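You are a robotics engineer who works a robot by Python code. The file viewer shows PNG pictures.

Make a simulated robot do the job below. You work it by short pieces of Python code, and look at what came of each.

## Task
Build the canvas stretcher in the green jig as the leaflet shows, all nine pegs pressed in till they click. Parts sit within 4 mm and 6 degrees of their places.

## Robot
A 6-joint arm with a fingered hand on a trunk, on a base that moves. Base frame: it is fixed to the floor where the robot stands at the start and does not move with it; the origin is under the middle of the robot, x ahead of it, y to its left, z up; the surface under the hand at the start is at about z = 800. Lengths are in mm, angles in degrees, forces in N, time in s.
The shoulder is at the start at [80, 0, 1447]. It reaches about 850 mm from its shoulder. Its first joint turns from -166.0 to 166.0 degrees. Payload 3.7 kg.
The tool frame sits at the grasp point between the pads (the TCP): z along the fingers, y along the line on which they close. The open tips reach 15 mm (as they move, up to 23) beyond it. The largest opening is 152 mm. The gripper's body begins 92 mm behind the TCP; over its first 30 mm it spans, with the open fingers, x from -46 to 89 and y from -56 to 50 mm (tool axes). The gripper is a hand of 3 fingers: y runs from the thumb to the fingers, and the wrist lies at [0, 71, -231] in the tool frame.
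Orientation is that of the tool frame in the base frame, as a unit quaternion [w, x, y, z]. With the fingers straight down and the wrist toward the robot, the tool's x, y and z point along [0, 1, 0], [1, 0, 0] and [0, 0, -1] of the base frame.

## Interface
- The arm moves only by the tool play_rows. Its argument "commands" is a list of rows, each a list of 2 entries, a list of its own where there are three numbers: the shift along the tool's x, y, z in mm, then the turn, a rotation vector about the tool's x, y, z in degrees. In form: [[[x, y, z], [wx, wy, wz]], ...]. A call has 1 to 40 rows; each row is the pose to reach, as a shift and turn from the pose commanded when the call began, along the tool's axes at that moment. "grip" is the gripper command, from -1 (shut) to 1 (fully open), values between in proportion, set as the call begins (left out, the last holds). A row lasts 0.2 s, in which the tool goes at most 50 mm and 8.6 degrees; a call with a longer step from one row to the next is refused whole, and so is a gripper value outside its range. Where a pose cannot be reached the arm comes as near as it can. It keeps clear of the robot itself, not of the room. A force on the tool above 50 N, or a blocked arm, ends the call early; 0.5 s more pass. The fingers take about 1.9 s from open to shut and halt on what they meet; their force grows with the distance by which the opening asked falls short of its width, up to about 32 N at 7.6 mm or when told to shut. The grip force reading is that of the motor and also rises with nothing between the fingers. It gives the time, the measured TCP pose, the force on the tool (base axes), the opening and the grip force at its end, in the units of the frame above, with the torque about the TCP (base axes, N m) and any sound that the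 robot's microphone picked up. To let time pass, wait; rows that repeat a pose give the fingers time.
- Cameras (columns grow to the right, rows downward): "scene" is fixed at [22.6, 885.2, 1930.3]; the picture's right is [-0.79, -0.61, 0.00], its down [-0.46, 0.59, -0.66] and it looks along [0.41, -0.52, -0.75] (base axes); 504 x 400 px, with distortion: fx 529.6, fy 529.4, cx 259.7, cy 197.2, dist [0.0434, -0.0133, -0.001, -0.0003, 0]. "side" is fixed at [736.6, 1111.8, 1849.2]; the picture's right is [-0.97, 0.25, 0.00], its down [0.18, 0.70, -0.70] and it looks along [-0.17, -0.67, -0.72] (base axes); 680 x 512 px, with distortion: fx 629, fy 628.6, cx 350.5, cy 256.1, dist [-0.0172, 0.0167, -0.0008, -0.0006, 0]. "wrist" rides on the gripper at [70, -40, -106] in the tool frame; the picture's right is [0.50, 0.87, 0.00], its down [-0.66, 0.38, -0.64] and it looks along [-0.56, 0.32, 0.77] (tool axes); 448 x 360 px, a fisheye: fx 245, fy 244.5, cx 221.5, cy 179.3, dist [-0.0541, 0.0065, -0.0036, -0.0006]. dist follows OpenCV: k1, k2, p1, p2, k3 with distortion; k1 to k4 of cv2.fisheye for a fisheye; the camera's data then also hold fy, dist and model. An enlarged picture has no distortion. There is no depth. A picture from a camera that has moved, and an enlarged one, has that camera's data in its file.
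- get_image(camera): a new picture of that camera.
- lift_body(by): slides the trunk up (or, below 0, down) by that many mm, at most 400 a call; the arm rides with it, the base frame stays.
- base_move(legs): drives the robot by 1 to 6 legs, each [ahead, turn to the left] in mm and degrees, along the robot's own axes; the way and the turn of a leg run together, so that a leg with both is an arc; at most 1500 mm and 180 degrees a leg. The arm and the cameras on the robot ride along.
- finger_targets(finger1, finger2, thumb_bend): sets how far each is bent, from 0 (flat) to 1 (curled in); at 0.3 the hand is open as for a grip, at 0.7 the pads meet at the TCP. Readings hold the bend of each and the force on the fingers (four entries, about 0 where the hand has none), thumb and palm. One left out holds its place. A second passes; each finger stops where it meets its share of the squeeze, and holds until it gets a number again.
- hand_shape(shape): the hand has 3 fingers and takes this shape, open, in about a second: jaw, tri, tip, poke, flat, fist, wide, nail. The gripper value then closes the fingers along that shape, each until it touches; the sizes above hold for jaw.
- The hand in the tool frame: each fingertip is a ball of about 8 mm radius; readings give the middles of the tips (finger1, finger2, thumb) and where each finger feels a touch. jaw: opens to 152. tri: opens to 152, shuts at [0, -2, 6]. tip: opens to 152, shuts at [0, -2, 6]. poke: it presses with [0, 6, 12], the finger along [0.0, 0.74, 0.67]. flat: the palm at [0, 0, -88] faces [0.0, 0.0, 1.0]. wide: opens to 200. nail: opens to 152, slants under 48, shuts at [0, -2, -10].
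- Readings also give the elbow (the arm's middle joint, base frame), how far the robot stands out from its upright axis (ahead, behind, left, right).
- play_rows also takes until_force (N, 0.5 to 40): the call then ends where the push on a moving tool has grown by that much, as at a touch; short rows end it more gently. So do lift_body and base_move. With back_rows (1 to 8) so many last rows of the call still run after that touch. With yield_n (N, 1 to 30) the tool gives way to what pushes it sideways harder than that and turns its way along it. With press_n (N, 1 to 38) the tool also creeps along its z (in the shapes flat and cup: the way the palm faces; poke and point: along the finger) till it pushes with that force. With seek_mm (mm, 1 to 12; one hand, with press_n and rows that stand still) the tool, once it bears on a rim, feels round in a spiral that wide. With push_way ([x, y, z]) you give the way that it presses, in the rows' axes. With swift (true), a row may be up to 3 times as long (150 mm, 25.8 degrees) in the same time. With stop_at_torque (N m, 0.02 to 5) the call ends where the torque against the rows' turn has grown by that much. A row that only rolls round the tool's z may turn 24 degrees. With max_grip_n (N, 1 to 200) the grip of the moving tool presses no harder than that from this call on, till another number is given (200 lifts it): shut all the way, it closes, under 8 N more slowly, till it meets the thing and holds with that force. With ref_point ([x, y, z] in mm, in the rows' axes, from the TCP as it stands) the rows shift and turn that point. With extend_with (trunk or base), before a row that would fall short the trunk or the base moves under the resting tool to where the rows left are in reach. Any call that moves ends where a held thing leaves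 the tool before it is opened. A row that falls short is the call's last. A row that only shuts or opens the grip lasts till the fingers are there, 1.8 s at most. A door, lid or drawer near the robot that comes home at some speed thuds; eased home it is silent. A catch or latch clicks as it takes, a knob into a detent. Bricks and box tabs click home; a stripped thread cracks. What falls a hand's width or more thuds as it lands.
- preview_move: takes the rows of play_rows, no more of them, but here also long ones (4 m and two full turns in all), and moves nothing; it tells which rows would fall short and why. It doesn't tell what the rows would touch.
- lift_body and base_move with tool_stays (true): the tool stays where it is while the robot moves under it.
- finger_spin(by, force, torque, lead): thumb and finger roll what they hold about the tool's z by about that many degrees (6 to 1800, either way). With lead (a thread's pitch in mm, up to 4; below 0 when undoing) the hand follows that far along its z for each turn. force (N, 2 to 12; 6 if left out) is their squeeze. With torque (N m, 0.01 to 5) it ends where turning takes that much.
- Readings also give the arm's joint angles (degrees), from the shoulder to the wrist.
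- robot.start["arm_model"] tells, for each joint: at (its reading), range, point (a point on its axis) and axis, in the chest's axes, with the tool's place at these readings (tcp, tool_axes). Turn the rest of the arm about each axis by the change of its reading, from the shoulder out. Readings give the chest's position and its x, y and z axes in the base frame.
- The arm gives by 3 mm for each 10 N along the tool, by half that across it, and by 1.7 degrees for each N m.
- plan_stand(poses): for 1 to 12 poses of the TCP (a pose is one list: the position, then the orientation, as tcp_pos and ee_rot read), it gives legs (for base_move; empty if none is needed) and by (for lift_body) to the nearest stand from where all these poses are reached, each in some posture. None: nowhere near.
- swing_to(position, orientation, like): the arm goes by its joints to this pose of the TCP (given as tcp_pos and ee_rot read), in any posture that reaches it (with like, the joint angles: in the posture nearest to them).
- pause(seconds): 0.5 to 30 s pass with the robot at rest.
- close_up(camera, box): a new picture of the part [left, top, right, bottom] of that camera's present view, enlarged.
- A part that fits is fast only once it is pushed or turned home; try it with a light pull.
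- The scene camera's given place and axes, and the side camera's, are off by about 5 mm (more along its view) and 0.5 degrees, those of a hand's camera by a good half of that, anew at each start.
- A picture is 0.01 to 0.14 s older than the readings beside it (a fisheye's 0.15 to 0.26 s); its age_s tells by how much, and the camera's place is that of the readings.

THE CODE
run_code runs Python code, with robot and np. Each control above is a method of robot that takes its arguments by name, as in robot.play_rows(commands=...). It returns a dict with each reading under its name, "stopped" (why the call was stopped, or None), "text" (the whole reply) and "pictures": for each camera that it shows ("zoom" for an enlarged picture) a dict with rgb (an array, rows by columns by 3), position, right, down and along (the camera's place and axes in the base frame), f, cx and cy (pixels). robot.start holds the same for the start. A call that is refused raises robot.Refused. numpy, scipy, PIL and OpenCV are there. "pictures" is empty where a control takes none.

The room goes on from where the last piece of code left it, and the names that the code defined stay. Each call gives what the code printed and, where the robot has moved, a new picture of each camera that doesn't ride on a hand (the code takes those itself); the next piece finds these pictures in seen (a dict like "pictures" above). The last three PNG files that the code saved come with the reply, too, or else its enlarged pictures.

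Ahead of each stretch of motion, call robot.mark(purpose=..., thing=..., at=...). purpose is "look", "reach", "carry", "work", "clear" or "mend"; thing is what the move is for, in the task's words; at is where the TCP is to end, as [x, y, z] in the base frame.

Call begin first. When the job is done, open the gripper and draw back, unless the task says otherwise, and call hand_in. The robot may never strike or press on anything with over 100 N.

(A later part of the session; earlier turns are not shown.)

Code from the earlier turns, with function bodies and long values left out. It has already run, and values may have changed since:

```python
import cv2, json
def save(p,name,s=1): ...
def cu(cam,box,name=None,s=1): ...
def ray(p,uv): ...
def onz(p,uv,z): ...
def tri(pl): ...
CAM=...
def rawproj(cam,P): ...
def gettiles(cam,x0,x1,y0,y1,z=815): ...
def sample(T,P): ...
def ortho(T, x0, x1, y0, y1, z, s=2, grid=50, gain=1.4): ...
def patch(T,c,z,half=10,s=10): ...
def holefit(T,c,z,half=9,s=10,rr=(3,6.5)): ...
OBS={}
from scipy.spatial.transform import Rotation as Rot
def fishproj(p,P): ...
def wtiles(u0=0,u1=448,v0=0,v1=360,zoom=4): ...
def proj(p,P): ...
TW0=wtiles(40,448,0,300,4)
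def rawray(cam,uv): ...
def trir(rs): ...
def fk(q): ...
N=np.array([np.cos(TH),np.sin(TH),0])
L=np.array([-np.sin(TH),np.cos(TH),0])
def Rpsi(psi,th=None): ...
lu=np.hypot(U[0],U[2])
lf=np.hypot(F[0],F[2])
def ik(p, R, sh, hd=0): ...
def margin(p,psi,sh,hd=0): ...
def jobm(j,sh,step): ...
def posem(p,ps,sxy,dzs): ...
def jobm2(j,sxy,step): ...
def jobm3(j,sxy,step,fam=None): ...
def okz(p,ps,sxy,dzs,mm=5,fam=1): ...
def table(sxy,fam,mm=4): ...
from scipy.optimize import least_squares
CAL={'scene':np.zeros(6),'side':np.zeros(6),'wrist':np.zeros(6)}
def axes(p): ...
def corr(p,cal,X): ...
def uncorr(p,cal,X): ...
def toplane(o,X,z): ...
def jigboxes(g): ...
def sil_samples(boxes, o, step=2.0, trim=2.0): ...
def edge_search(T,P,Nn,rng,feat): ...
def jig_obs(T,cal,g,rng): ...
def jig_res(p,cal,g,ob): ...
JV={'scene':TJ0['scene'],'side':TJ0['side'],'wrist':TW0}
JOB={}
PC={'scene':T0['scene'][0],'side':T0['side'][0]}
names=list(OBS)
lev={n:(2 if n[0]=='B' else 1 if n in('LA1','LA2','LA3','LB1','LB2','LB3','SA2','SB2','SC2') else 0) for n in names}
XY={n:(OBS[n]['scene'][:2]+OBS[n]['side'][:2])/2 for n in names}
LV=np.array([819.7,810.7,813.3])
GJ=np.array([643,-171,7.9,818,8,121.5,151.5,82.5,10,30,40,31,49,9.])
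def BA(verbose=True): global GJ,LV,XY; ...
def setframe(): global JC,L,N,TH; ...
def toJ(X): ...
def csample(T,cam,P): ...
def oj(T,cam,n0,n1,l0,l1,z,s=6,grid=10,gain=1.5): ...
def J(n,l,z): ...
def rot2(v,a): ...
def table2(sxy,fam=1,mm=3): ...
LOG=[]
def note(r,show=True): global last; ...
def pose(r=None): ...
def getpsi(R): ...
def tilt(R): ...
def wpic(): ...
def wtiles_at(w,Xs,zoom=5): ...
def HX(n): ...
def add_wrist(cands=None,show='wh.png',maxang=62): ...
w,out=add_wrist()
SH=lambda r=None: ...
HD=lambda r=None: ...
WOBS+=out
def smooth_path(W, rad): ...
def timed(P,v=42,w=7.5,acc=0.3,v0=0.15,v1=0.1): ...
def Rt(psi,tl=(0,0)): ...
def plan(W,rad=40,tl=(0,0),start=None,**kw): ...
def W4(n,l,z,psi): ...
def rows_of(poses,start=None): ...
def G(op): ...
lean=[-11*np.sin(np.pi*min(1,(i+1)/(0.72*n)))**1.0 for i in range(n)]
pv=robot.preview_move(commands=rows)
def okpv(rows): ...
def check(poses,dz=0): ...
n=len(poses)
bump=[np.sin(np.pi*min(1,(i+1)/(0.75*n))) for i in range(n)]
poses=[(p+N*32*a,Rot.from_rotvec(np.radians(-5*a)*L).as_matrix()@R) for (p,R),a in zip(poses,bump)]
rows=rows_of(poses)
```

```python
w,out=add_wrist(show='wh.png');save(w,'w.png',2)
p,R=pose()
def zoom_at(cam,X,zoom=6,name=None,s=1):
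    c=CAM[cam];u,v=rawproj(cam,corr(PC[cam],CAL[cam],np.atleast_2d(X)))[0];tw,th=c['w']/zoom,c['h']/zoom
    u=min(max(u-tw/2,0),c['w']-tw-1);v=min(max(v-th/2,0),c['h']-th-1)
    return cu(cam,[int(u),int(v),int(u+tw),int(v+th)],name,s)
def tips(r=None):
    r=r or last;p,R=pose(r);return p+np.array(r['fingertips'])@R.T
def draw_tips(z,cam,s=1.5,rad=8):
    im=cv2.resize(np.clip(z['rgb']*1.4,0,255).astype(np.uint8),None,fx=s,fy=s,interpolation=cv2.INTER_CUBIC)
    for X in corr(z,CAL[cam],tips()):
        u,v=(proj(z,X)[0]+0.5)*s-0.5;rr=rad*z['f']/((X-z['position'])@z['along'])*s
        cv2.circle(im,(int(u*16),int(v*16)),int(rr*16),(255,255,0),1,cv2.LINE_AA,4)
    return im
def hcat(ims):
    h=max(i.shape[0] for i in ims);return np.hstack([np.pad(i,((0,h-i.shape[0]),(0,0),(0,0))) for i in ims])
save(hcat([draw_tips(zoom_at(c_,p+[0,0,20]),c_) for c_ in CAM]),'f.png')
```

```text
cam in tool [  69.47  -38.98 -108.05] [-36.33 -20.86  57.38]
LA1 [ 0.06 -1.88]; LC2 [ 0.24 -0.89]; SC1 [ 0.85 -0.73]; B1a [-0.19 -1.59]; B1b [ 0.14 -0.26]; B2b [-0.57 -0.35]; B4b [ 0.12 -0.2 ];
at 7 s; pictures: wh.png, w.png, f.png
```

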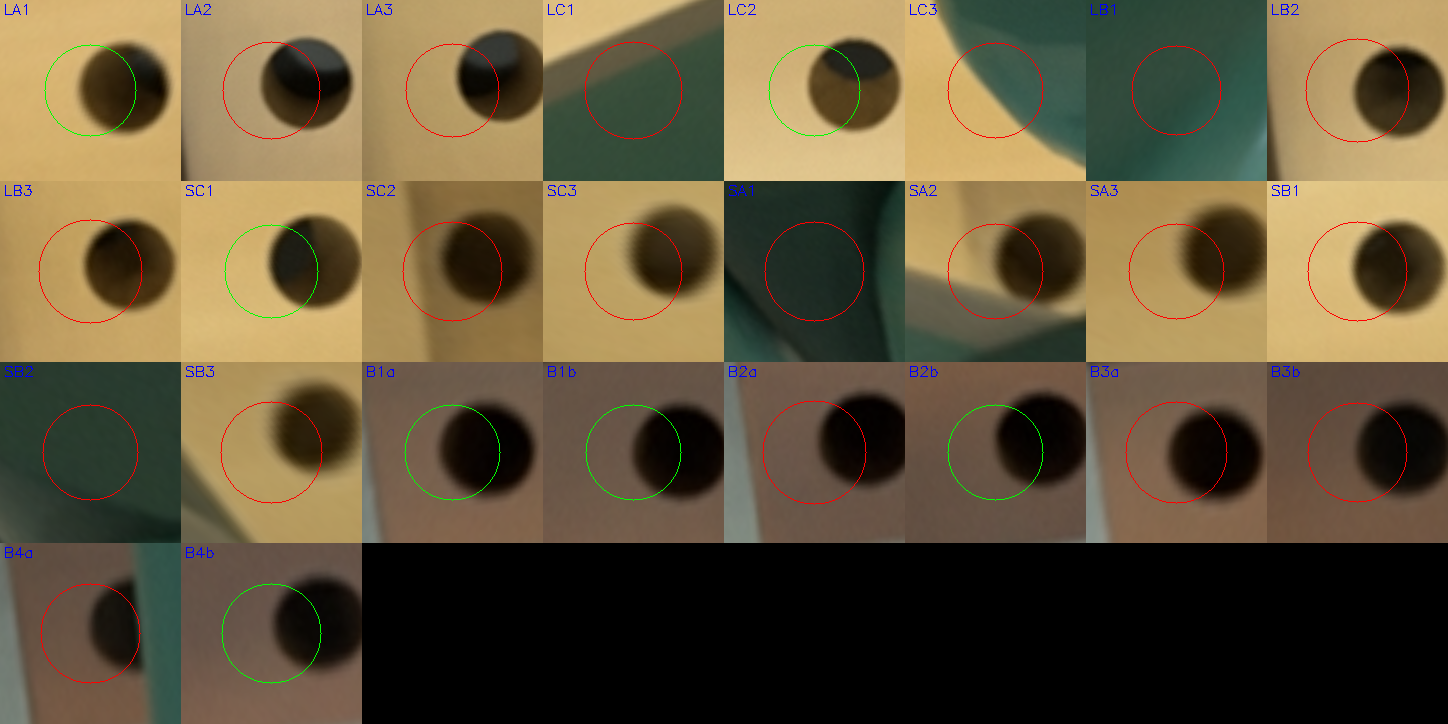

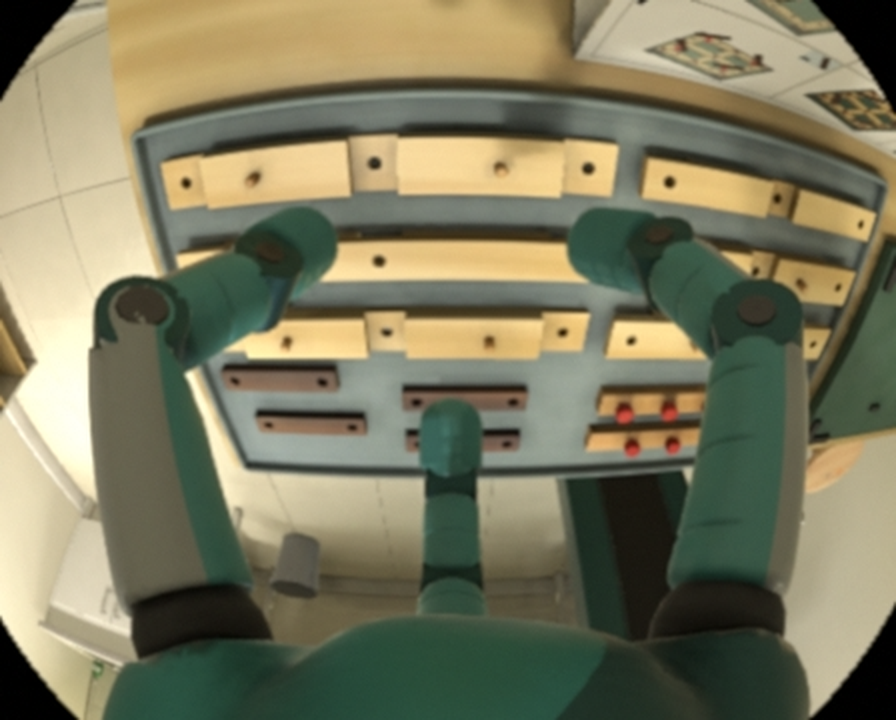

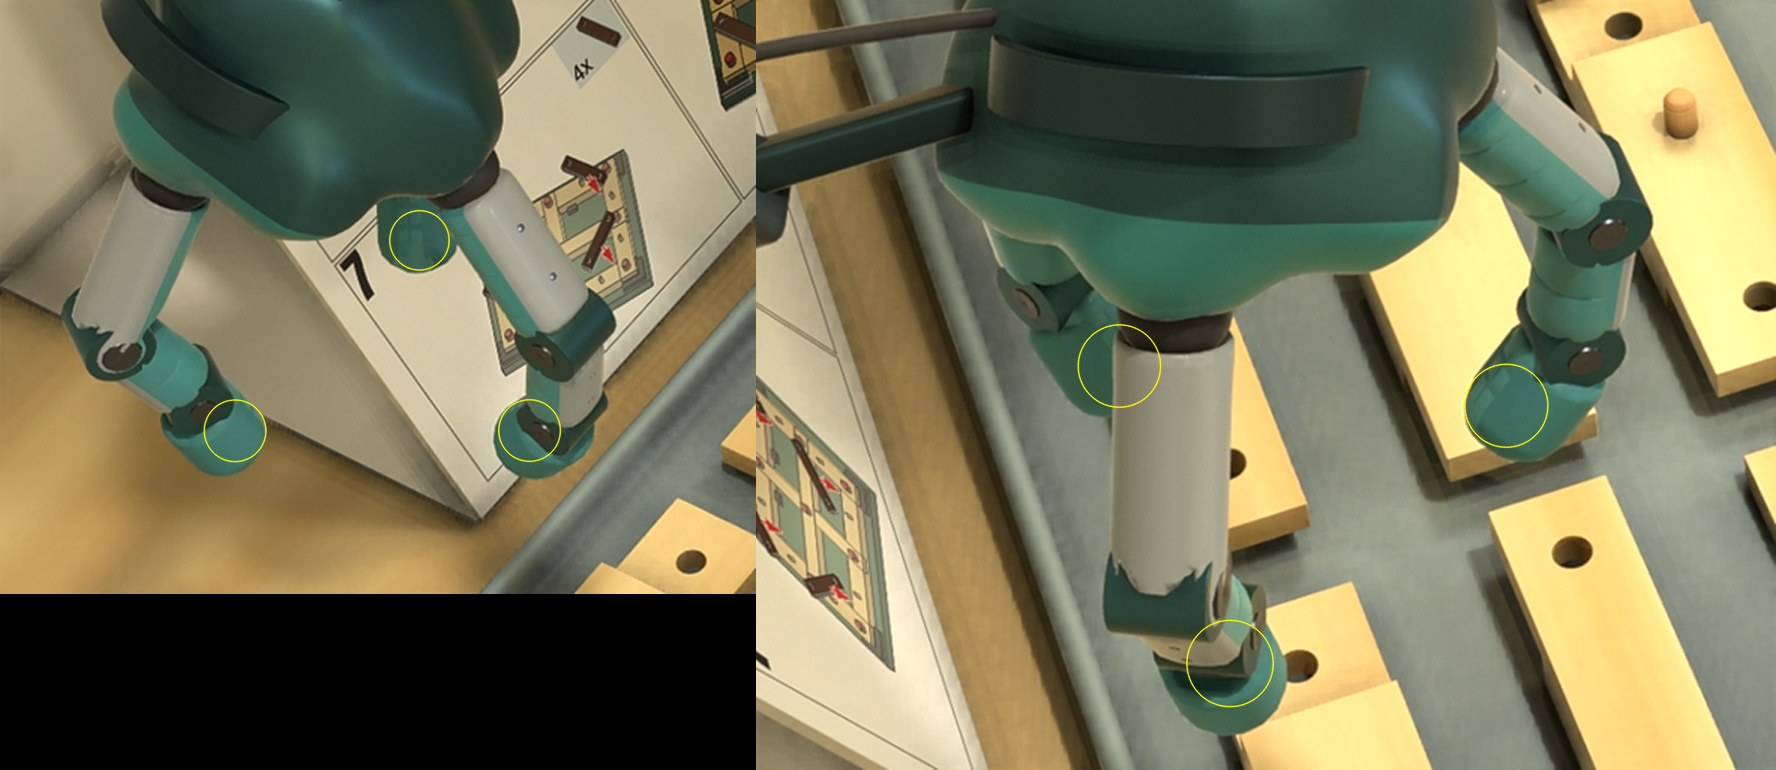

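```python
def darkfind(T,c,z,half=12,s=5,R=4.6):
    im=patch(T,c,z,half+7,s);g=np.log(im[...,0]+im[...,1]+15).astype(np.float32)
    k=int(7*s);yy,xx=np.mgrid[-k:k+1,-k:k+1];rr=np.hypot(xx,yy)/s
    ins=(rr<R-0.4)&(rr>R-2.2);ring=(rr>R+0.5)&(rr<R+2.2);K=(ring/ring.sum()-ins/ins.sum()).astype(np.float32)
    sc=cv2.matchTemplate(g,K,cv2.TM_CCOEFF_NORMED);i,j=np.unravel_index(sc.argmax(),sc.shape);m=(sc.shape[0]-1)/2
    return np.array(c[:2],float)+np.array([-(i-m)/s,-(j-m)/s]),float(sc.max())
def hole2(T,X,R=4.6,half=8):
    c_,sc=darkfind(T,X[:2],X[2],half,R=R);c2,R_,im=holefit(T,c_,X[2],rr=(3.3,6.0))
    ok=sc>0.55 and abs(R_-R)<0.3 and np.linalg.norm(c2-c_)<0.7
    im=np.clip(im*1.2,0,255).astype(np.uint8).copy();cv2.circle(im,(90,90),int(R_*10),(0,255,0) if ok else (255,0,0),1)
    return np.r_[c2,X[2]],ok,im
def sheet(ims,name,n=10):
    ims=list(ims)+[ims[0]*0]*(-len(ims)%n);save(np.vstack([np.hstack(ims[i:i+n]) for i in range(0,len(ims),n)]),name)
VIEWS=[dict(pic=TW0[0],pose=pose(robot.start),obs=[(n,q) for p_,n,q in WOBS[:3]]),dict(pic=WOBS[3][0],pose=pose(LOG[0]),obs=[(n,q) for p_,n,q in WOBS[3:5]])]
def add_view(cands=None,show='wh.png',maxang=62):
    w=wpic();p,R=pose();print('cam in tool',(R.T@(w['position']-p)).round(2),Rot.from_matrix(R.T@axes(w)).as_rotvec(degrees=True).round(2))
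    ims=[];obs=[]
    for n in (cands or names):
        X=corr(w,CAL['wrist'],HX(n)[None])[0];d=X-w['position'];d/=np.linalg.norm(d)
        if d@w['along']<np.cos(np.radians(maxang)) or -d[2]<0.55: continue
        t=wtiles_at(w,X)[0]
        if t is None: continue
        q,ok,im=hole2([t],X,4.8 if n[0]=='B' else 4.6);cv2.putText(im,n,(3,14),0,0.5,(0,0,255),1);ims.append(im)
        if ok: obs.append((n,q));print(n,(q-X)[:2].round(1),end='; ')
    if ims and show: sheet(ims,show)
    if obs: VIEWS.append(dict(pic=w,pose=(p,R),obs=obs))
    return w
w=add_view(show='wh.png')
robot.mark(purpose='reach',thing='first long bar',at=J(159.7,585.5,875).round().tolist())
r=note(robot.lift_body(by=-120))
w=add_view(show='wh2.png');save(w,'w.png',2)
```

```text
cam in tool [  69.47  -38.98 -108.05] [-36.33 -20.86  57.38]
LA1 [ 0.4 -4.1]; LA2 [ 0.7 -4.6]; LA3 [ 1.2 -4.8]; LC2 [ 0.6 -4.6]; LB2 [ 0.6 -4.6]; LB3 [ 1.1 -4.9]; SC1 [ 1.4 -4.8]; SC2 [ 1.8 -4.9]; SC3 [ 2.1 -4.7]; SA2 [ 1.8 -4.9]; SA3 [ 2.  -4.8]; SB1 [ 1.4 -4.9]; SB3 [ 2.  -4.9]; B1a [ 0.1 -4.5]; B1b [ 0.3 -4.9]; B2a [ 0.7 -4.9]; B2b [ 0.9 -4.9]; B3a [ 0.1 -4.7]; B3b [ 0.3 -4.9]; B4b [ 1.  -5.1]; t 9.1 J [160.17 585.59 876.2 ] psi -119.89 tilt [ 0.11 -0.04] F [0.0, 0.6, 0.0] M [0.02, 0.05, 0.0] open 71.7 grip 0.1 [0.0, 0.0, 0.0, 0.0, 0.0, 0.1] chest 1328.6 q [-24.2, 37.5, 0.0, 66.1, 20.1, -68.6, 148.8] STOP None {}
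cam in tool [  68.95  -40.08 -107.65] [-36.28 -20.86  57.35]
LA1 [-0.4 -3.3]; LC2 [-0.3 -4.5]; LC3 [ 0.4 -5.3]; LB2 [-0.5 -4.7]; LB3 [ 0.2 -5.5];
at 9 s; pictures: scene, side, wh.png, wh2.png, w.png
```

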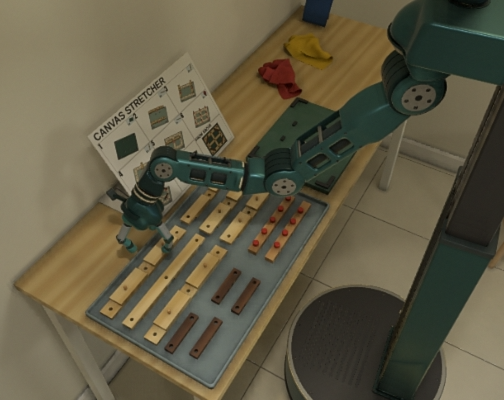

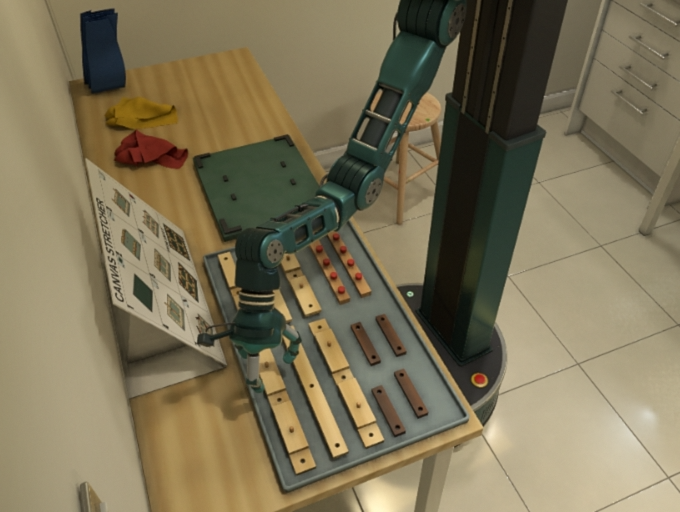

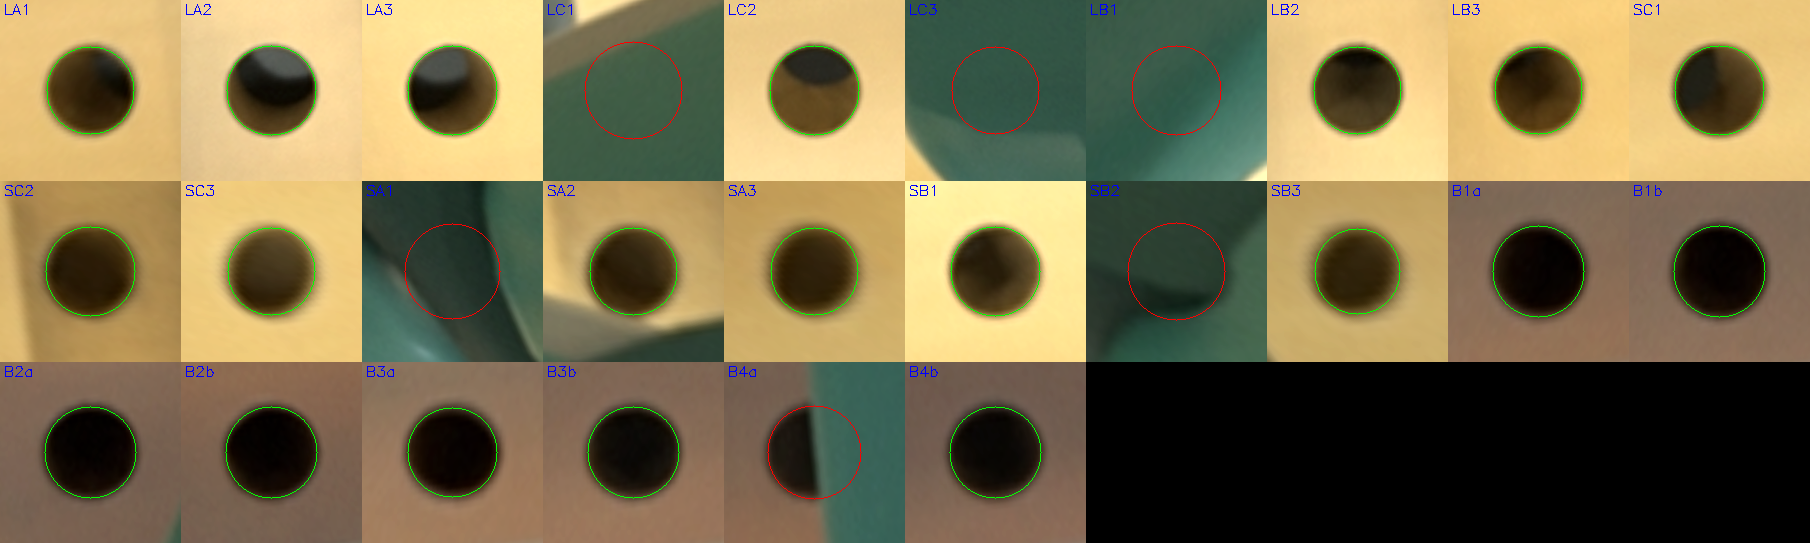

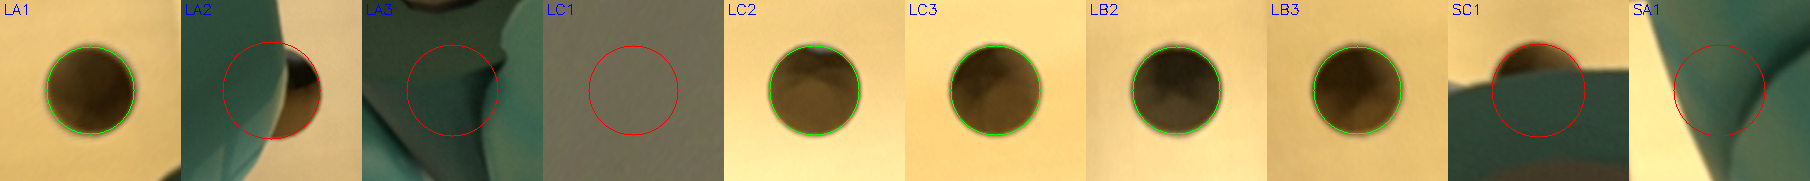

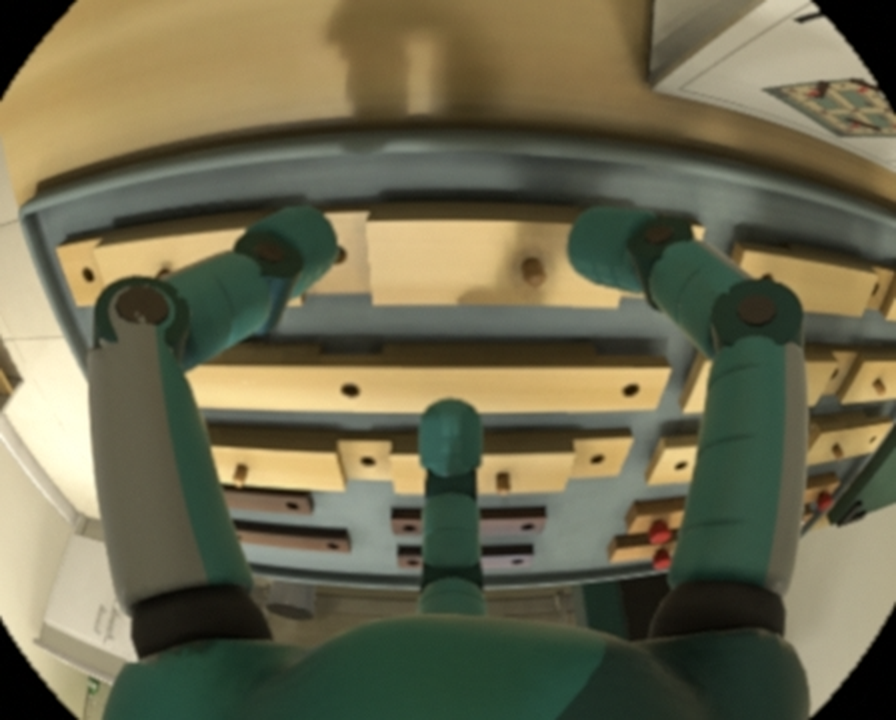

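```python
def BA2(sv=(0.3,0.05),commit=True,wb=0.01):
    global GJ,LV,XY
    nv=len(VIEWS);nn=len(names)
    def unpack(x):
        return dict(scene=x[:6],side=x[6:12],wrist=x[12:18]),x[18:32],x[32:35],x[35:35+2*nn].reshape(-1,2),x[35+2*nn:-3].reshape(-1,6),x[-3:]
    li=[lev[n] for n in names];OB={cam:np.array([OBS[n][cam] for n in names]) for cam in PC}
    VI=[([names.index(n) for n,q in v['obs']],np.array([q for n,q in v['obs']])) for v in VIEWS]
    def f(x,parts=False):
        cal,g,lv,xy,dv,b=unpack(x);X=np.c_[xy,lv[li]];R=[]
        for cam in PC:
            q=toplane(PC[cam]['position'],corr(PC[cam],cal[cam],X),815);R.append(((q-OB[cam])[:,:2]/0.1).ravel())
        for v,d,(ii,Q) in zip(VIEWS,dv,VI):
            p=v['pic'];q=toplane(p['position'],corr(p,cal['wrist']+d,X[ii]+b),Q[:,2]);R.append(((q-Q)[:,:2]/0.15).ravel())
        for cam in JOB: R.append(jig_res(JV[cam][0],cal[cam]+(dv[0] if cam=='wrist' else 0),g+(np.r_[b[:2],0,b[2],np.zeros(10)] if cam=='wrist' else 0),JOB[cam])/(0.6 if cam!='wrist' else 0.8))
        R.append((dv/np.repeat(sv,3)).ravel())
        R.append(np.r_[cal['scene']/[3,3,6,.35,.35,.35],cal['side']/[3,3,6,.35,.35,.35],cal['wrist']/[2,2,3,.22,.22,.22],b/wb])
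        return R if parts else np.concatenate(R)
    x0=np.r_[CAL['scene'],CAL['side'],CAL['wrist'],GJ,LV,np.ravel([XY[n] for n in names]),np.zeros(6*nv+3)]
    s=least_squares(f,x0,loss='soft_l1',f_scale=2,x_scale='jac')
    cal,g,lv,xy,dv,b=unpack(s.x)
    print({k:v.round(2).tolist() for k,v in cal.items()});print(g.round(2),lv.round(2),[round(float(np.sqrt(np.mean(r**2))),2) for r in f(s.x,True)]);print(dv.round(2))
    for v,d in zip(VIEWS,dv):
        p,R=v['pose'];o=v['pic']['position']+axes(v['pic'])@(cal['wrist']+d)[:3];print('true cam in read tool',(R.T@(o-p)).round(2))
    if commit: CAL.update(cal);GJ=g;LV=lv;XY=dict(zip(names,xy));setframe()
    return s
s=BA2()
print(np.sqrt(np.diag(np.linalg.inv(s.jac.T@s.jac)))[12:37].round(2))
print({k:toJ(XY[k]).round(1).tolist() for k in ('LA1','LA2','LA3','LB2','SB2','SC2')})
p,R=pose();print(toJ(p),toJ(tips()).round(1))
w=wpic();zs=wtiles_at(w,corr(w,CAL['wrist'],tips()),zoom=4)
save(np.vstack([hcat([draw_tips(zoom_at(c_,p+[0,0,10]),c_,s=1.3) for c_ in CAM])]),'f.png')
save(hcat([draw_tips(z,'wrist',s=1.2) for z in zs]),'g.png')
```

```text
{'scene': [0.53, -4.48, -1.05, 0.13, 0.33, -0.11], 'side': [1.41, -0.94, 8.12, 0.28, 0.04, 0.04], 'wrist': [-1.84, -0.19, 2.47, -0.38, -0.06, 0.02]}
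[ 641.16 -183.81    7.86  821.39    4.73  120.44  150.24   83.12   12.08
   29.84   39.88   30.04   49.83    9.67] [823.96 814.89 816.93] [0.56, 0.46, 0.15, 0.98, 0.41, 0.29, 0.45, 0.38, 0.19, 0.55, 0.72]
[[-0.01  0.22 -0.43 -0.04  0.03 -0.06]
 [ 0.01 -0.08  0.22 -0.   -0.    0.  ]
 [-0.06  0.02  0.03  0.01 -0.02  0.03]
 [ 0.03 -0.15  0.14  0.02 -0.01  0.02]]
true cam in read tool [  66.86  -43.79 -105.09]
true cam in read tool [  66.59  -43.2  -105.16]
true cam in read tool [  67.24  -39.88 -106.03]
true cam in read tool [  66.81  -40.93 -105.43]
[0.49 1.32 1.59 0.05 0.06 0.07 0.59 0.64 0.08 2.07 0.17 0.19 0.26 0.15
 0.1  0.13 0.15 0.18 0.2  0.13 2.07 2.07 2.07 0.63 0.72]
{'LA1': [150.7, 763.5], 'LA2': [150.7, 631.7], 'LA3': [150.7, 500.0], 'LB2': [21.0, 631.7], 'SB2': [20.9, 344.3], 'SC2': [150.6, 344.5]}
[161.04737144 587.91132795 876.2       ] [[183.4 549.3 870.1]
 [117.1 587.7 870.9]
 [183.2 626.1 870.5]]
at 9 s; pictures: f.png, g.png
```

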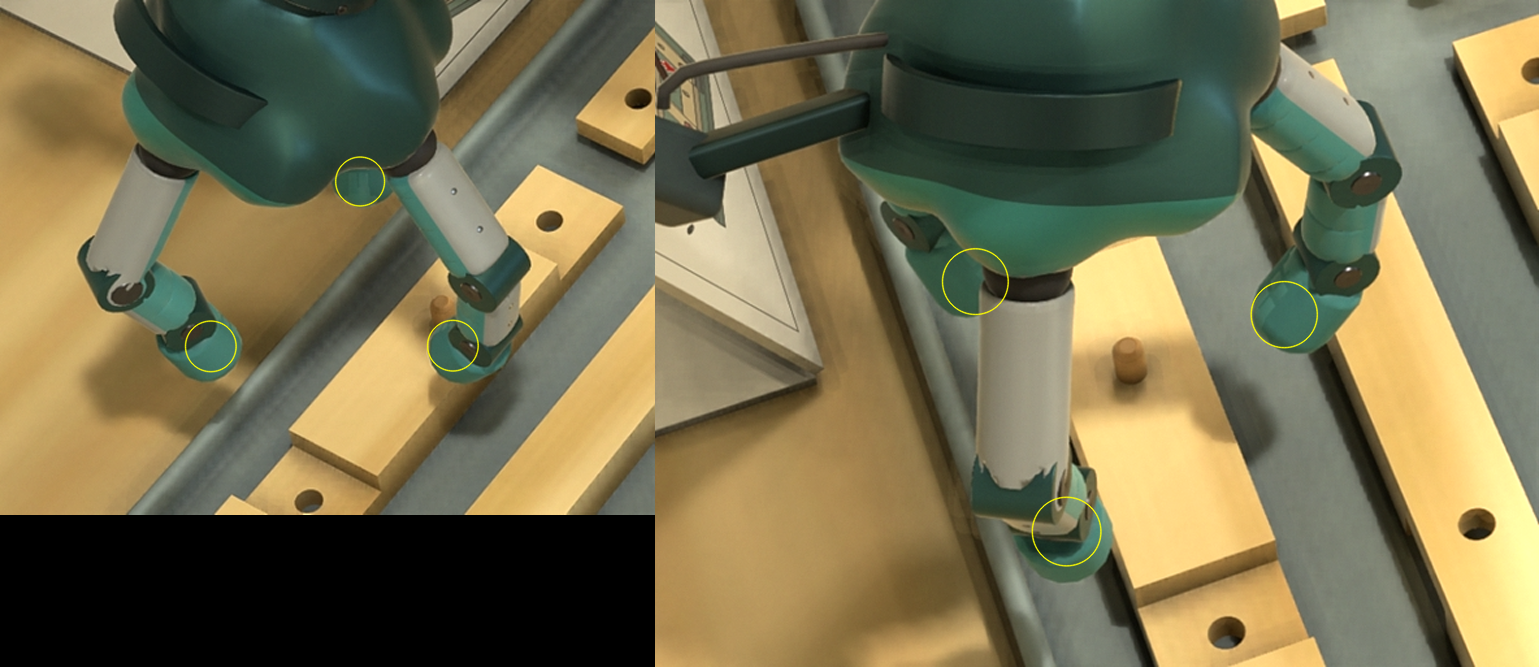

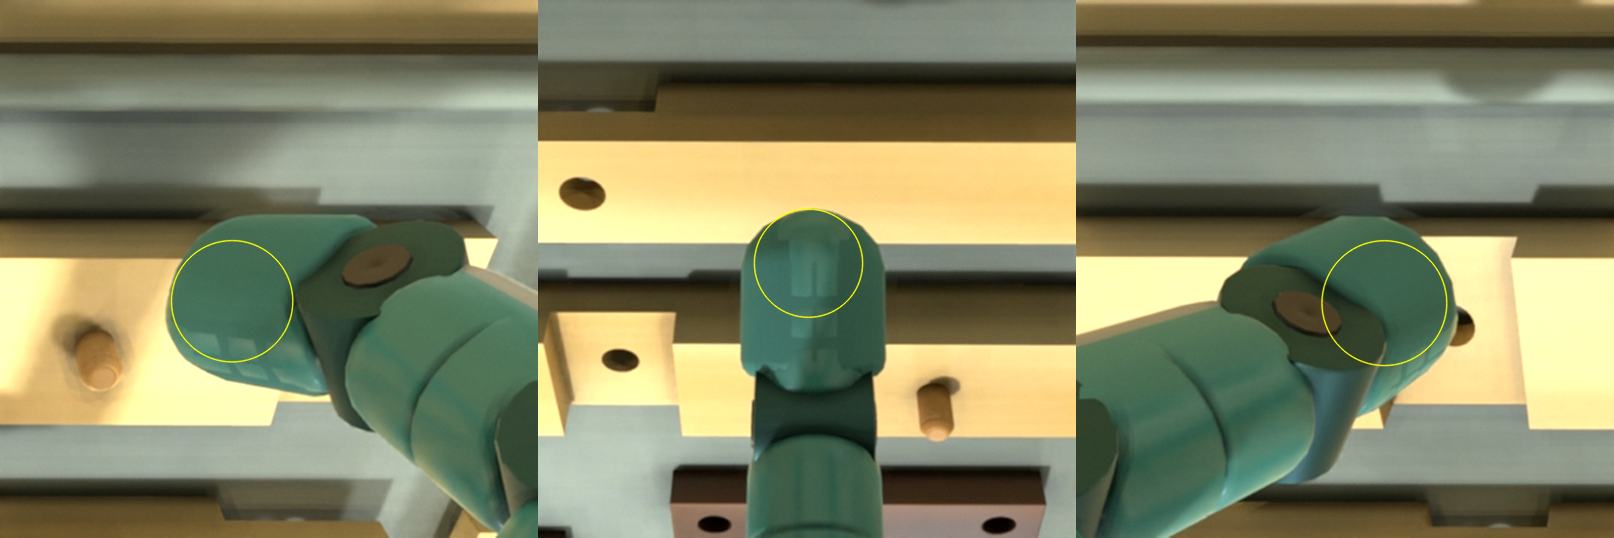

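```python
import inspect
def BA3(commit=True):
    global GJ,LV,XY
    nv=len(VIEWS);nn=len(names);sv=(0.3,0.05)
    def unpack(x):
        return dict(scene=x[:6],side=x[6:12],wrist=x[12:18]),x[18:32],x[32:35],x[35:35+2*nn].reshape(-1,2),x[35+2*nn:].reshape(-1,6)
    li=[lev[n] for n in names];OB={cam:np.array([OBS[n][cam] for n in names]) for cam in PC}
    VI=[([names.index(n) for n,q in v['obs']],np.array([q for n,q in v['obs']])) for v in VIEWS]
    pr=[(names.index(k+'1'),names.index(k+'3'),264 if k[0]=='L' else 204) for k in ('LA','LB','LC','SA','SB','SC')]
    def f(x,parts=False):
        cal,g,lv,xy,dv=unpack(x);X=np.c_[xy,lv[li]];R=[]
        for cam in PC:
            q=toplane(PC[cam]['position'],corr(PC[cam],cal[cam],X),815);R.append(((q-OB[cam])[:,:2]/0.1).ravel())
        for v,d,(ii,Q) in zip(VIEWS,dv,VI):
            p=v['pic'];q=toplane(p['position'],corr(p,cal['wrist']+d,X[ii]),Q[:,2]);R.append(((q-Q)[:,:2]/0.15).ravel())
        for cam in JOB: R.append(jig_res(JV[cam][0],cal[cam]+(dv[0] if cam=='wrist' else 0),g,JOB[cam])/(0.6 if cam!='wrist' else 0.8))
        R.append((dv/np.repeat(sv,3)).ravel())
        R.append(np.array([(np.linalg.norm(xy[i]-xy[j])-d)/0.08 for i,j,d in pr]))
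        R.append(np.r_[cal['scene']/[3,3,6,.35,.35,.35],cal['side']/[3,3,6,.35,.35,.35],cal['wrist']/[2,2,3,.22,.22,.22]])
        return R if parts else np.concatenate(R)
    x0=np.r_[CAL['scene'],CAL['side'],CAL['wrist'],GJ,LV,np.ravel([XY[n] for n in names]),np.zeros(6*nv)]
    s=least_squares(f,x0,loss='soft_l1',f_scale=2,x_scale='jac')
    cal,g,lv,xy,dv=unpack(s.x)
    print({k:v.round(2).tolist() for k,v in cal.items()});print(g.round(2),lv.round(2),[round(float(np.sqrt(np.mean(r**2))),2) for r in f(s.x,True)]);print(dv.round(2))
    if commit: CAL.update(cal);GJ=g;LV=lv;XY=dict(zip(names,xy));setframe()
BA3()
print({k:toJ(XY[k]).round(1).tolist() for k in ('LA1','LA2','LA3','LB2','SB2','SC2')})
def go(W,rad=40,tl=(0,0),grip=None,hold=0,pv=True,kw=None,**opt):
    rows,poses=plan(W,rad,tl,**(kw or {}));rows+=[rows[-1]]*hold
    if pv and not okpv(rows): print(check(poses));raise RuntimeError('preview')
    if grip is not None: opt['grip']=grip
    return note(robot.play_rows(commands=rows,**opt))
c=toJ(XY['LA2']);zt=LV[0]
robot.mark(purpose='reach',thing='first long bar',at=J(c[0]+8.7,c[1]-54,zt).round().tolist())
r=go([W4(c[0]+8.7,c[1]-54,zt+20,-120),W4(c[0]+8.7,c[1]-54,zt+0.5,-120)],rad=10,grip=G(66),until_force=5,kw=dict(v=12))
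print(toJ(tips()).round(1))
p,R=pose();w=wpic();save(w,'w.png',2)
save(np.vstack([hcat([draw_tips(zoom_at(c_,p+[0,0,10]),c_,s=1.3) for c_ in CAM])]),'f.png')
```

```text
{'scene': [0.55, -3.92, -3.32, 0.13, 0.34, -0.11], 'side': [2.07, -0.51, 6.19, 0.29, 0.04, 0.04], 'wrist': [-2.35, -0.25, 2.53, -0.37, -0.06, 0.02]}
[ 640.86 -184.47    7.86  820.92    4.74  120.65  150.53   83.26   12.11
   29.89   39.95   30.11   49.93    9.69] [823.48 814.39 816.43] [0.56, 0.45, 0.11, 1.04, 0.41, 0.29, 0.45, 0.38, 0.19, 0.6, 0.15, 0.77]
[[-0.17  0.25 -0.38 -0.05  0.01 -0.07]
 [ 0.15 -0.08  0.22 -0.    0.01  0.01]
 [-0.06  0.06 -0.05  0.01 -0.02  0.03]
 [ 0.04 -0.22  0.2   0.03 -0.01  0.02]]
{'LA1': [151.0, 764.9], 'LA2': [151.0, 632.9], 'LA3': [150.9, 500.9], 'LB2': [21.0, 632.9], 'SB2': [20.9, 345.0], 'SC2': [150.8, 345.1]}
t 11.9 J [159.77 579.57 822.7 ] psi -119.87 tilt [ 0.11 -0.04] F [0.4, 0.1, 0.5] M [0.02, -0.01, 0.01] open 66.8 grip 0.0 [0.0, 0.2, 0.1, 0.1, 0.1, 0.1] chest 1328.6 q [-23.3, 35.8, 0.0, 57.6, 22.4, -59.5, 143.8] STOP None {'touch': [None, [-50.1, 29.2, -0.7], None], "joints allow a turn about the tool's z of": [20.0, -50.0]}
[[179.7 544.5 816.9]
 [119.8 579.4 816.2]
 [180.2 615.5 817. ]]
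at 12 s; pictures: scene, side, w.png, f.png
```

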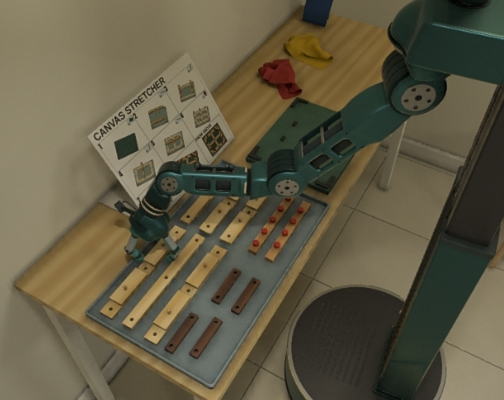

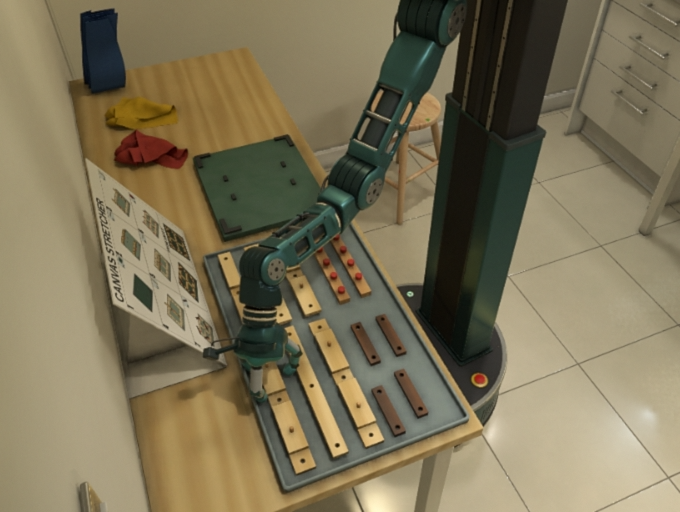

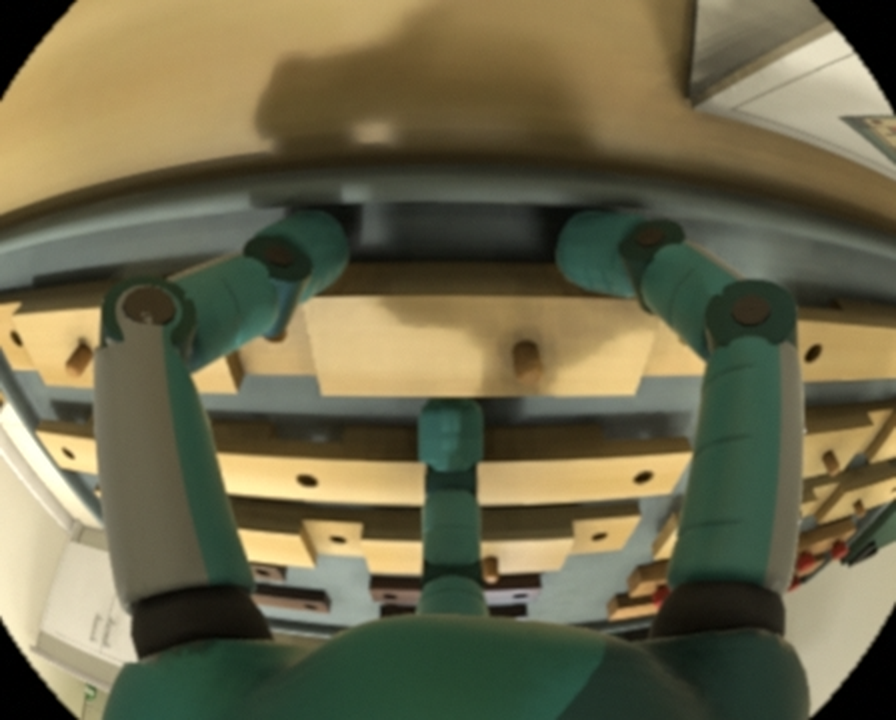

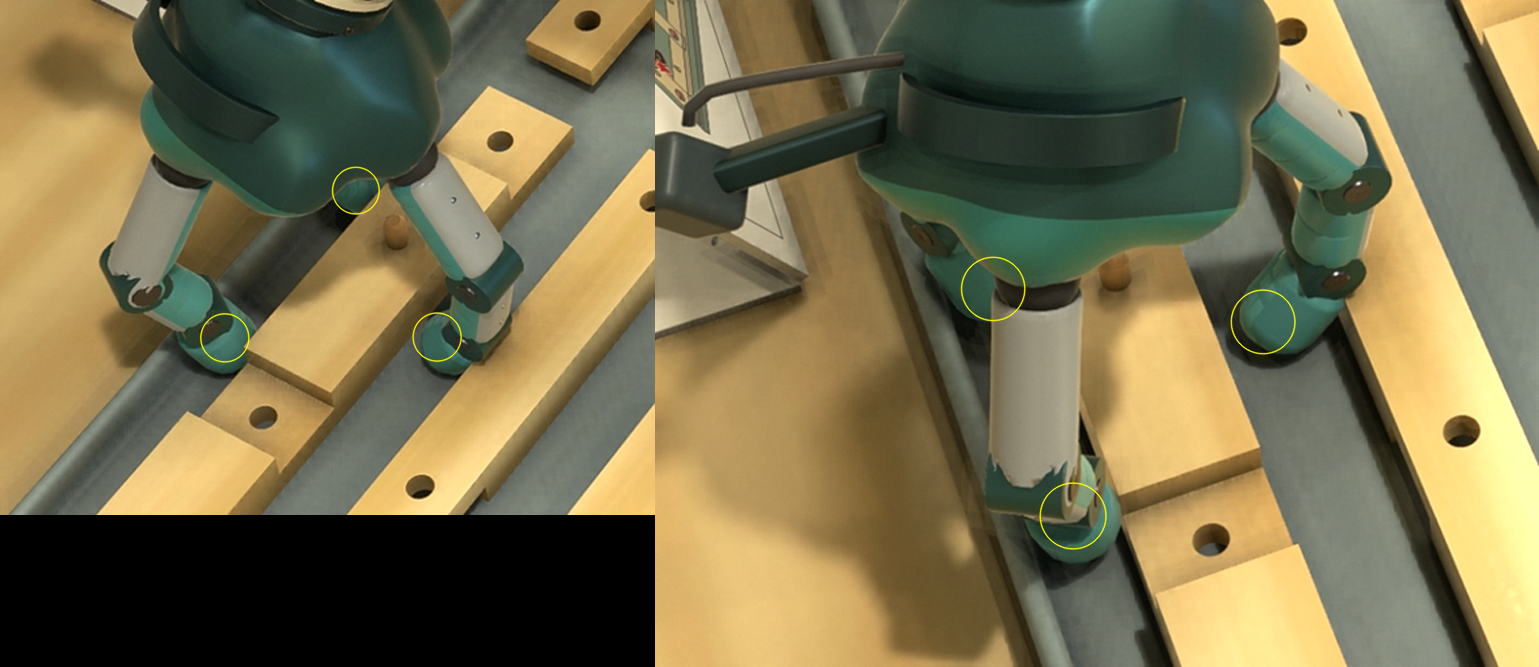

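```python
Z=[[0,0,0],[0,0,0]]
def tile_at(cam,X): return zoom_at(cam,X,6)
def meas_holes(Xs,cams=('scene','side'),R=4.6,half=6,show=None):
    # Xs: predicted world points; returns per hole dict cam->(origin,dir)
    out=[];ims=[]
    w=wpic() if 'wrist' in cams else None
    for X in Xs:
        d={}
        for cam in cams:
            if cam=='wrist':
                Xn=corr(w,CAL[cam],X[None])[0];t=wtiles_at(w,Xn)[0]
                if t is None: continue
            else:
                t=tile_at(cam,X);Xn=corr(t,CAL[cam],X[None])[0]
            q,ok,im=hole2([t],Xn,R,half);cv2.putText(im,cam+str(len(out)),(3,14),0,0.5,(0,0,255),1);ims.append(im)
            if ok:
                o,qq=uncorr(t,CAL[cam],np.array([t['position'],q]));d[cam]=(o,(qq-o)/np.linalg.norm(qq-o))
        out.append(d)
    if show: sheet(ims,show,n=9)
    return out
def rep_holes(Xs,out):
    res=[]
    for X,d in zip(Xs,out):
        s_='  pred %s '%toJ(X).round(1);Y=None
        for cam,(o,dd) in d.items(): s_+=' %s %s'%(cam,toJ(o+dd*(X[2]-o[2])/dd[2])[:2].round(2))
        if 'scene' in d and 'side' in d: Y=trir([d['scene'],d['side']]);s_+='  TRI %s'%toJ(Y).round(2)
        print(s_);res.append(Y)
    return res
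r=note(robot.play_rows(commands=[Z],grip=-1));print(r['fingertips'],toJ(tips()).round(1))
Xs=[HX(n) for n in('LA1','LA2','LA3','LC1','LC2','LC3')]
out=meas_holes(Xs,show='h.png');rep_holes(Xs,out);
```

```text
t 12.8 J [160.   579.74 822.9 ] psi -119.87 tilt [ 0.11 -0.04] F [-0.2, -0.6, 0.3] M [-0.02, -0.01, 0.0] open 50.9 grip 0.0 [0.5, 1.4, 0.0, 0.0, 1.2, 0.1] chest 1328.6 q [-23.3, 35.8, 0.0, 57.7, 22.4, -59.5, 143.9] STOP None {'mean force': [0.31, 0.09, -0.19], 'touch': [[22.0, 19.5, 6.0], [-23.4, 13.1, 6.1], [-5.7, -30.1, 5.6]], "joints allow a turn about the tool's z of": [20.0, -50.0]}
[[29.1, 15.7, 6.7], [-28.6, 17.6, 6.0], [-0.8, -33.1, 5.8]] [[177.4 551.6 816.2]
 [126.4 578.7 816.9]
 [175.8 608.9 817.2]]
  pred [151.  764.9 814.4]  scene [150.86 764.79] side [150.86 764.77]  TRI [150.86 764.78 814.39]
  pred [151.  632.9 814.4]  scene [149.64 632.74] side [149.65 632.81]  TRI [149.65 632.75 814.35]
  pred [150.9 500.9 814.4]  scene [148.52 500.72]
  pred [ 86.  764.9 823.5]  scene [ 86.04 764.9 ] side [ 85.96 764.95]  TRI [ 85.98 764.97 823.58]
  pred [ 86.  632.9 823.5]  scene [ 85.91 632.79] side [ 85.85 632.9 ]  TRI [ 85.87 632.86 823.52]
  pred [ 85.9 500.9 823.5]  scene [ 85.81 500.92] side [ 85.84 500.88]  TRI [ 85.84 500.88 823.46]
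at 13 s; pictures: scene, side, h.png
```

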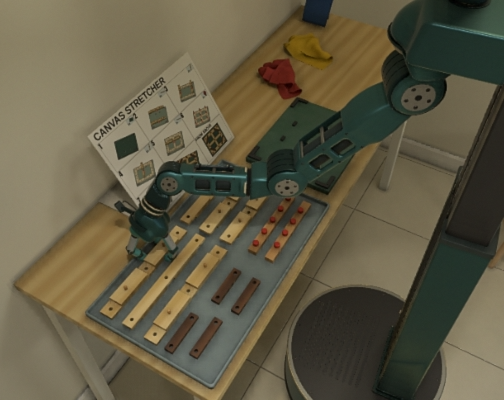

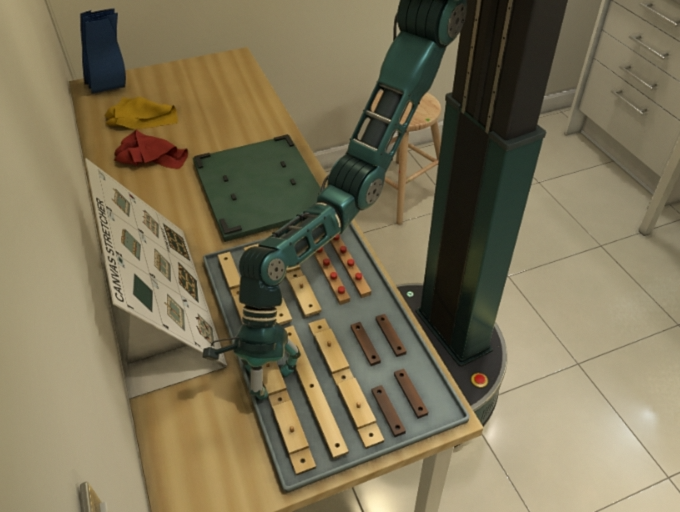

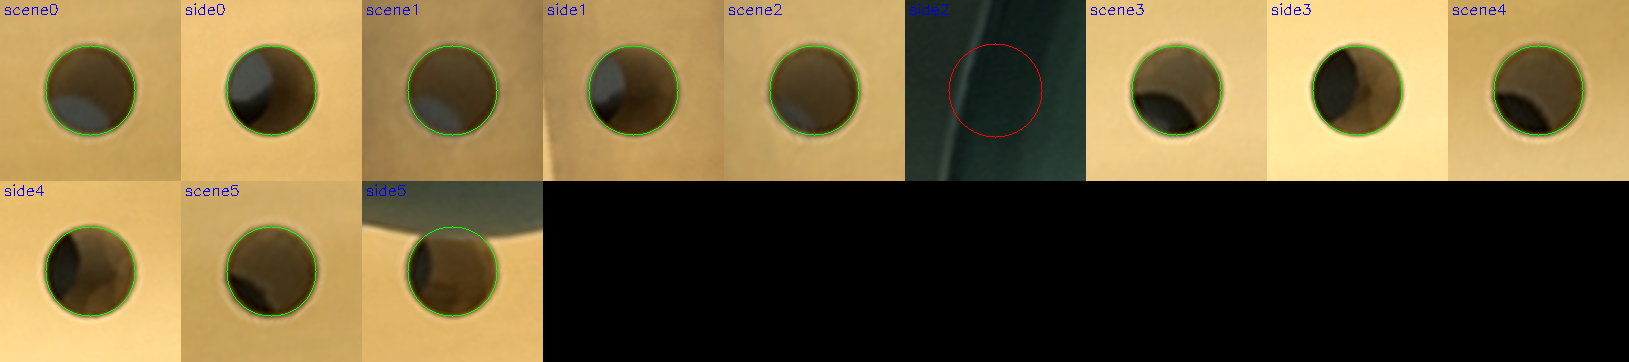

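```python
r=note(robot.pause(seconds=0.6));print(r['fingertips'],r['bend'])
Xs=[HX(n) for n in('LA1','LA2','LA3')]
out=meas_holes(Xs);rep_holes(Xs,out);
```

```text
t 13.4 J [160.   579.74 822.9 ] psi -119.87 tilt [ 0.11 -0.04] F [0.7, -1.4, 0.4] M [0.01, 0.0, -0.03] open 44.2 grip 0.0 [0.0, 1.3, 0.0, 0.2, 1.8, 0.0] chest 1328.6 q [-23.3, 35.8, 0.0, 57.7, 22.3, -59.5, 143.9] STOP None {'mean force': [0.4, 0.21, 0.08], 'touch': [None, [-25.4, 14.1, 5.6], [-5.4, -23.4, 7.2]]}
[[28.4, 16.9, 6.2], [-31.4, 18.1, 5.9], [0.6, -26.7, 6.9]] [0.57, 0.55, 0.61]
  pred [151.  764.9 814.4]  scene [147.92 763.95] side [147.92 763.94]  TRI [147.92 763.95 814.39]
  pred [151.  632.9 814.4]  scene [146.92 631.92] side [146.92 631.98]  TRI [146.92 631.94 814.36]
  pred [150.9 500.9 814.4]  scene [146.03 499.89]
at 13 s; pictures: scene, side, 208_zoom.png, 209_zoom.png, 210_zoom.png
```

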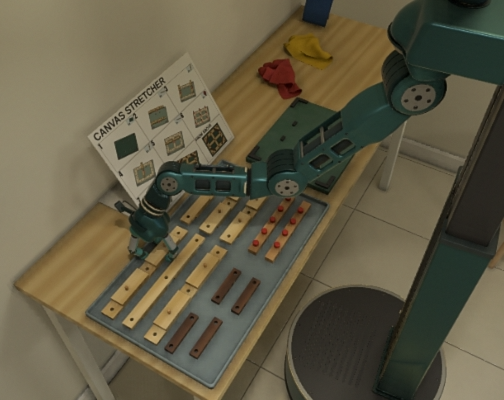

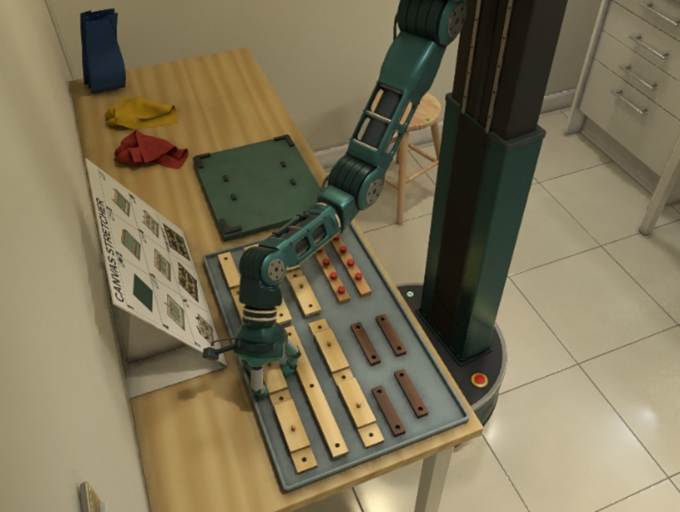

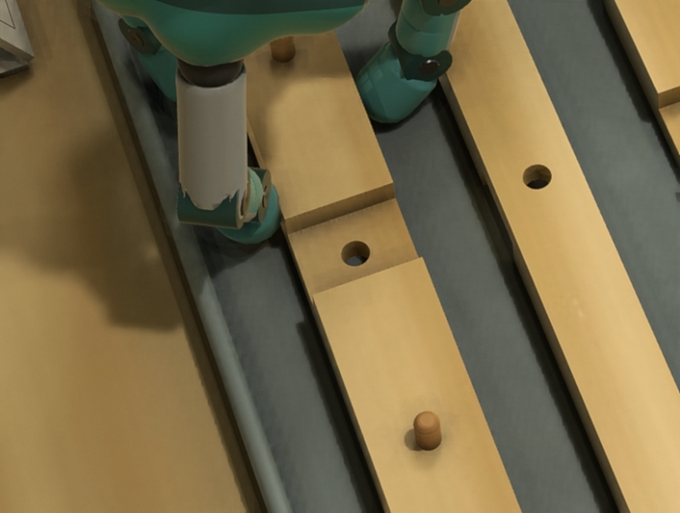

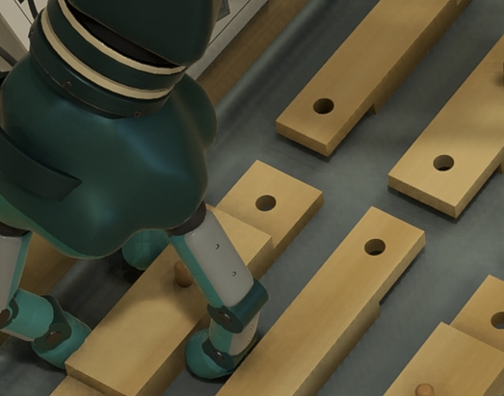

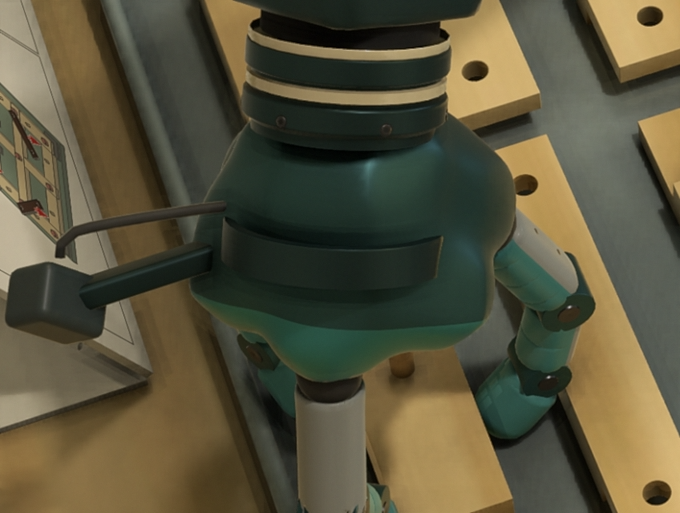

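```python
r=note(robot.pause(seconds=0.6));print(r['fingertips'],r['bend'])
Xs=[HX(n)-4*N for n in('LA1','LA2','LA3')]
out=meas_holes(Xs,half=9,show='h.png');rep_holes(Xs,out);
```

```text
t 14.0 J [159.89 579.66 822.8 ] psi -119.87 tilt [ 0.11 -0.04] F [-0.7, -0.2, 0.1] M [0.0, 0.01, 0.0] open 38.4 grip 31.8 [0.1, 5.7, 0.0, 0.0, 5.9, 0.0] chest 1328.6 q [-23.3, 35.8, 0.0, 57.6, 22.3, -59.5, 143.9] STOP None {'mean force': [0.31, 0.22, 0.06], 'touch': [None, [-28.7, 15.9, 6.1], [-4.9, -17.2, 5.7]]}
[[26.5, 15.8, 4.6], [-32.8, 19.1, 6.1], [-0.3, -20.4, 6.2]] [0.59, 0.54, 0.64]
  pred [147.  764.9 814.4]  scene [143.08 762.32] side [143.04 762.34]  TRI [143.05 762.35 814.43]
  pred [147.  632.9 814.4]  scene [143.24 630.34] side [143.28 630.23]  TRI [143.27 630.28 814.37]
  pred [146.9 500.9 814.4]  scene [143.53 498.31]
at 14 s; pictures: scene, side, h.png
```

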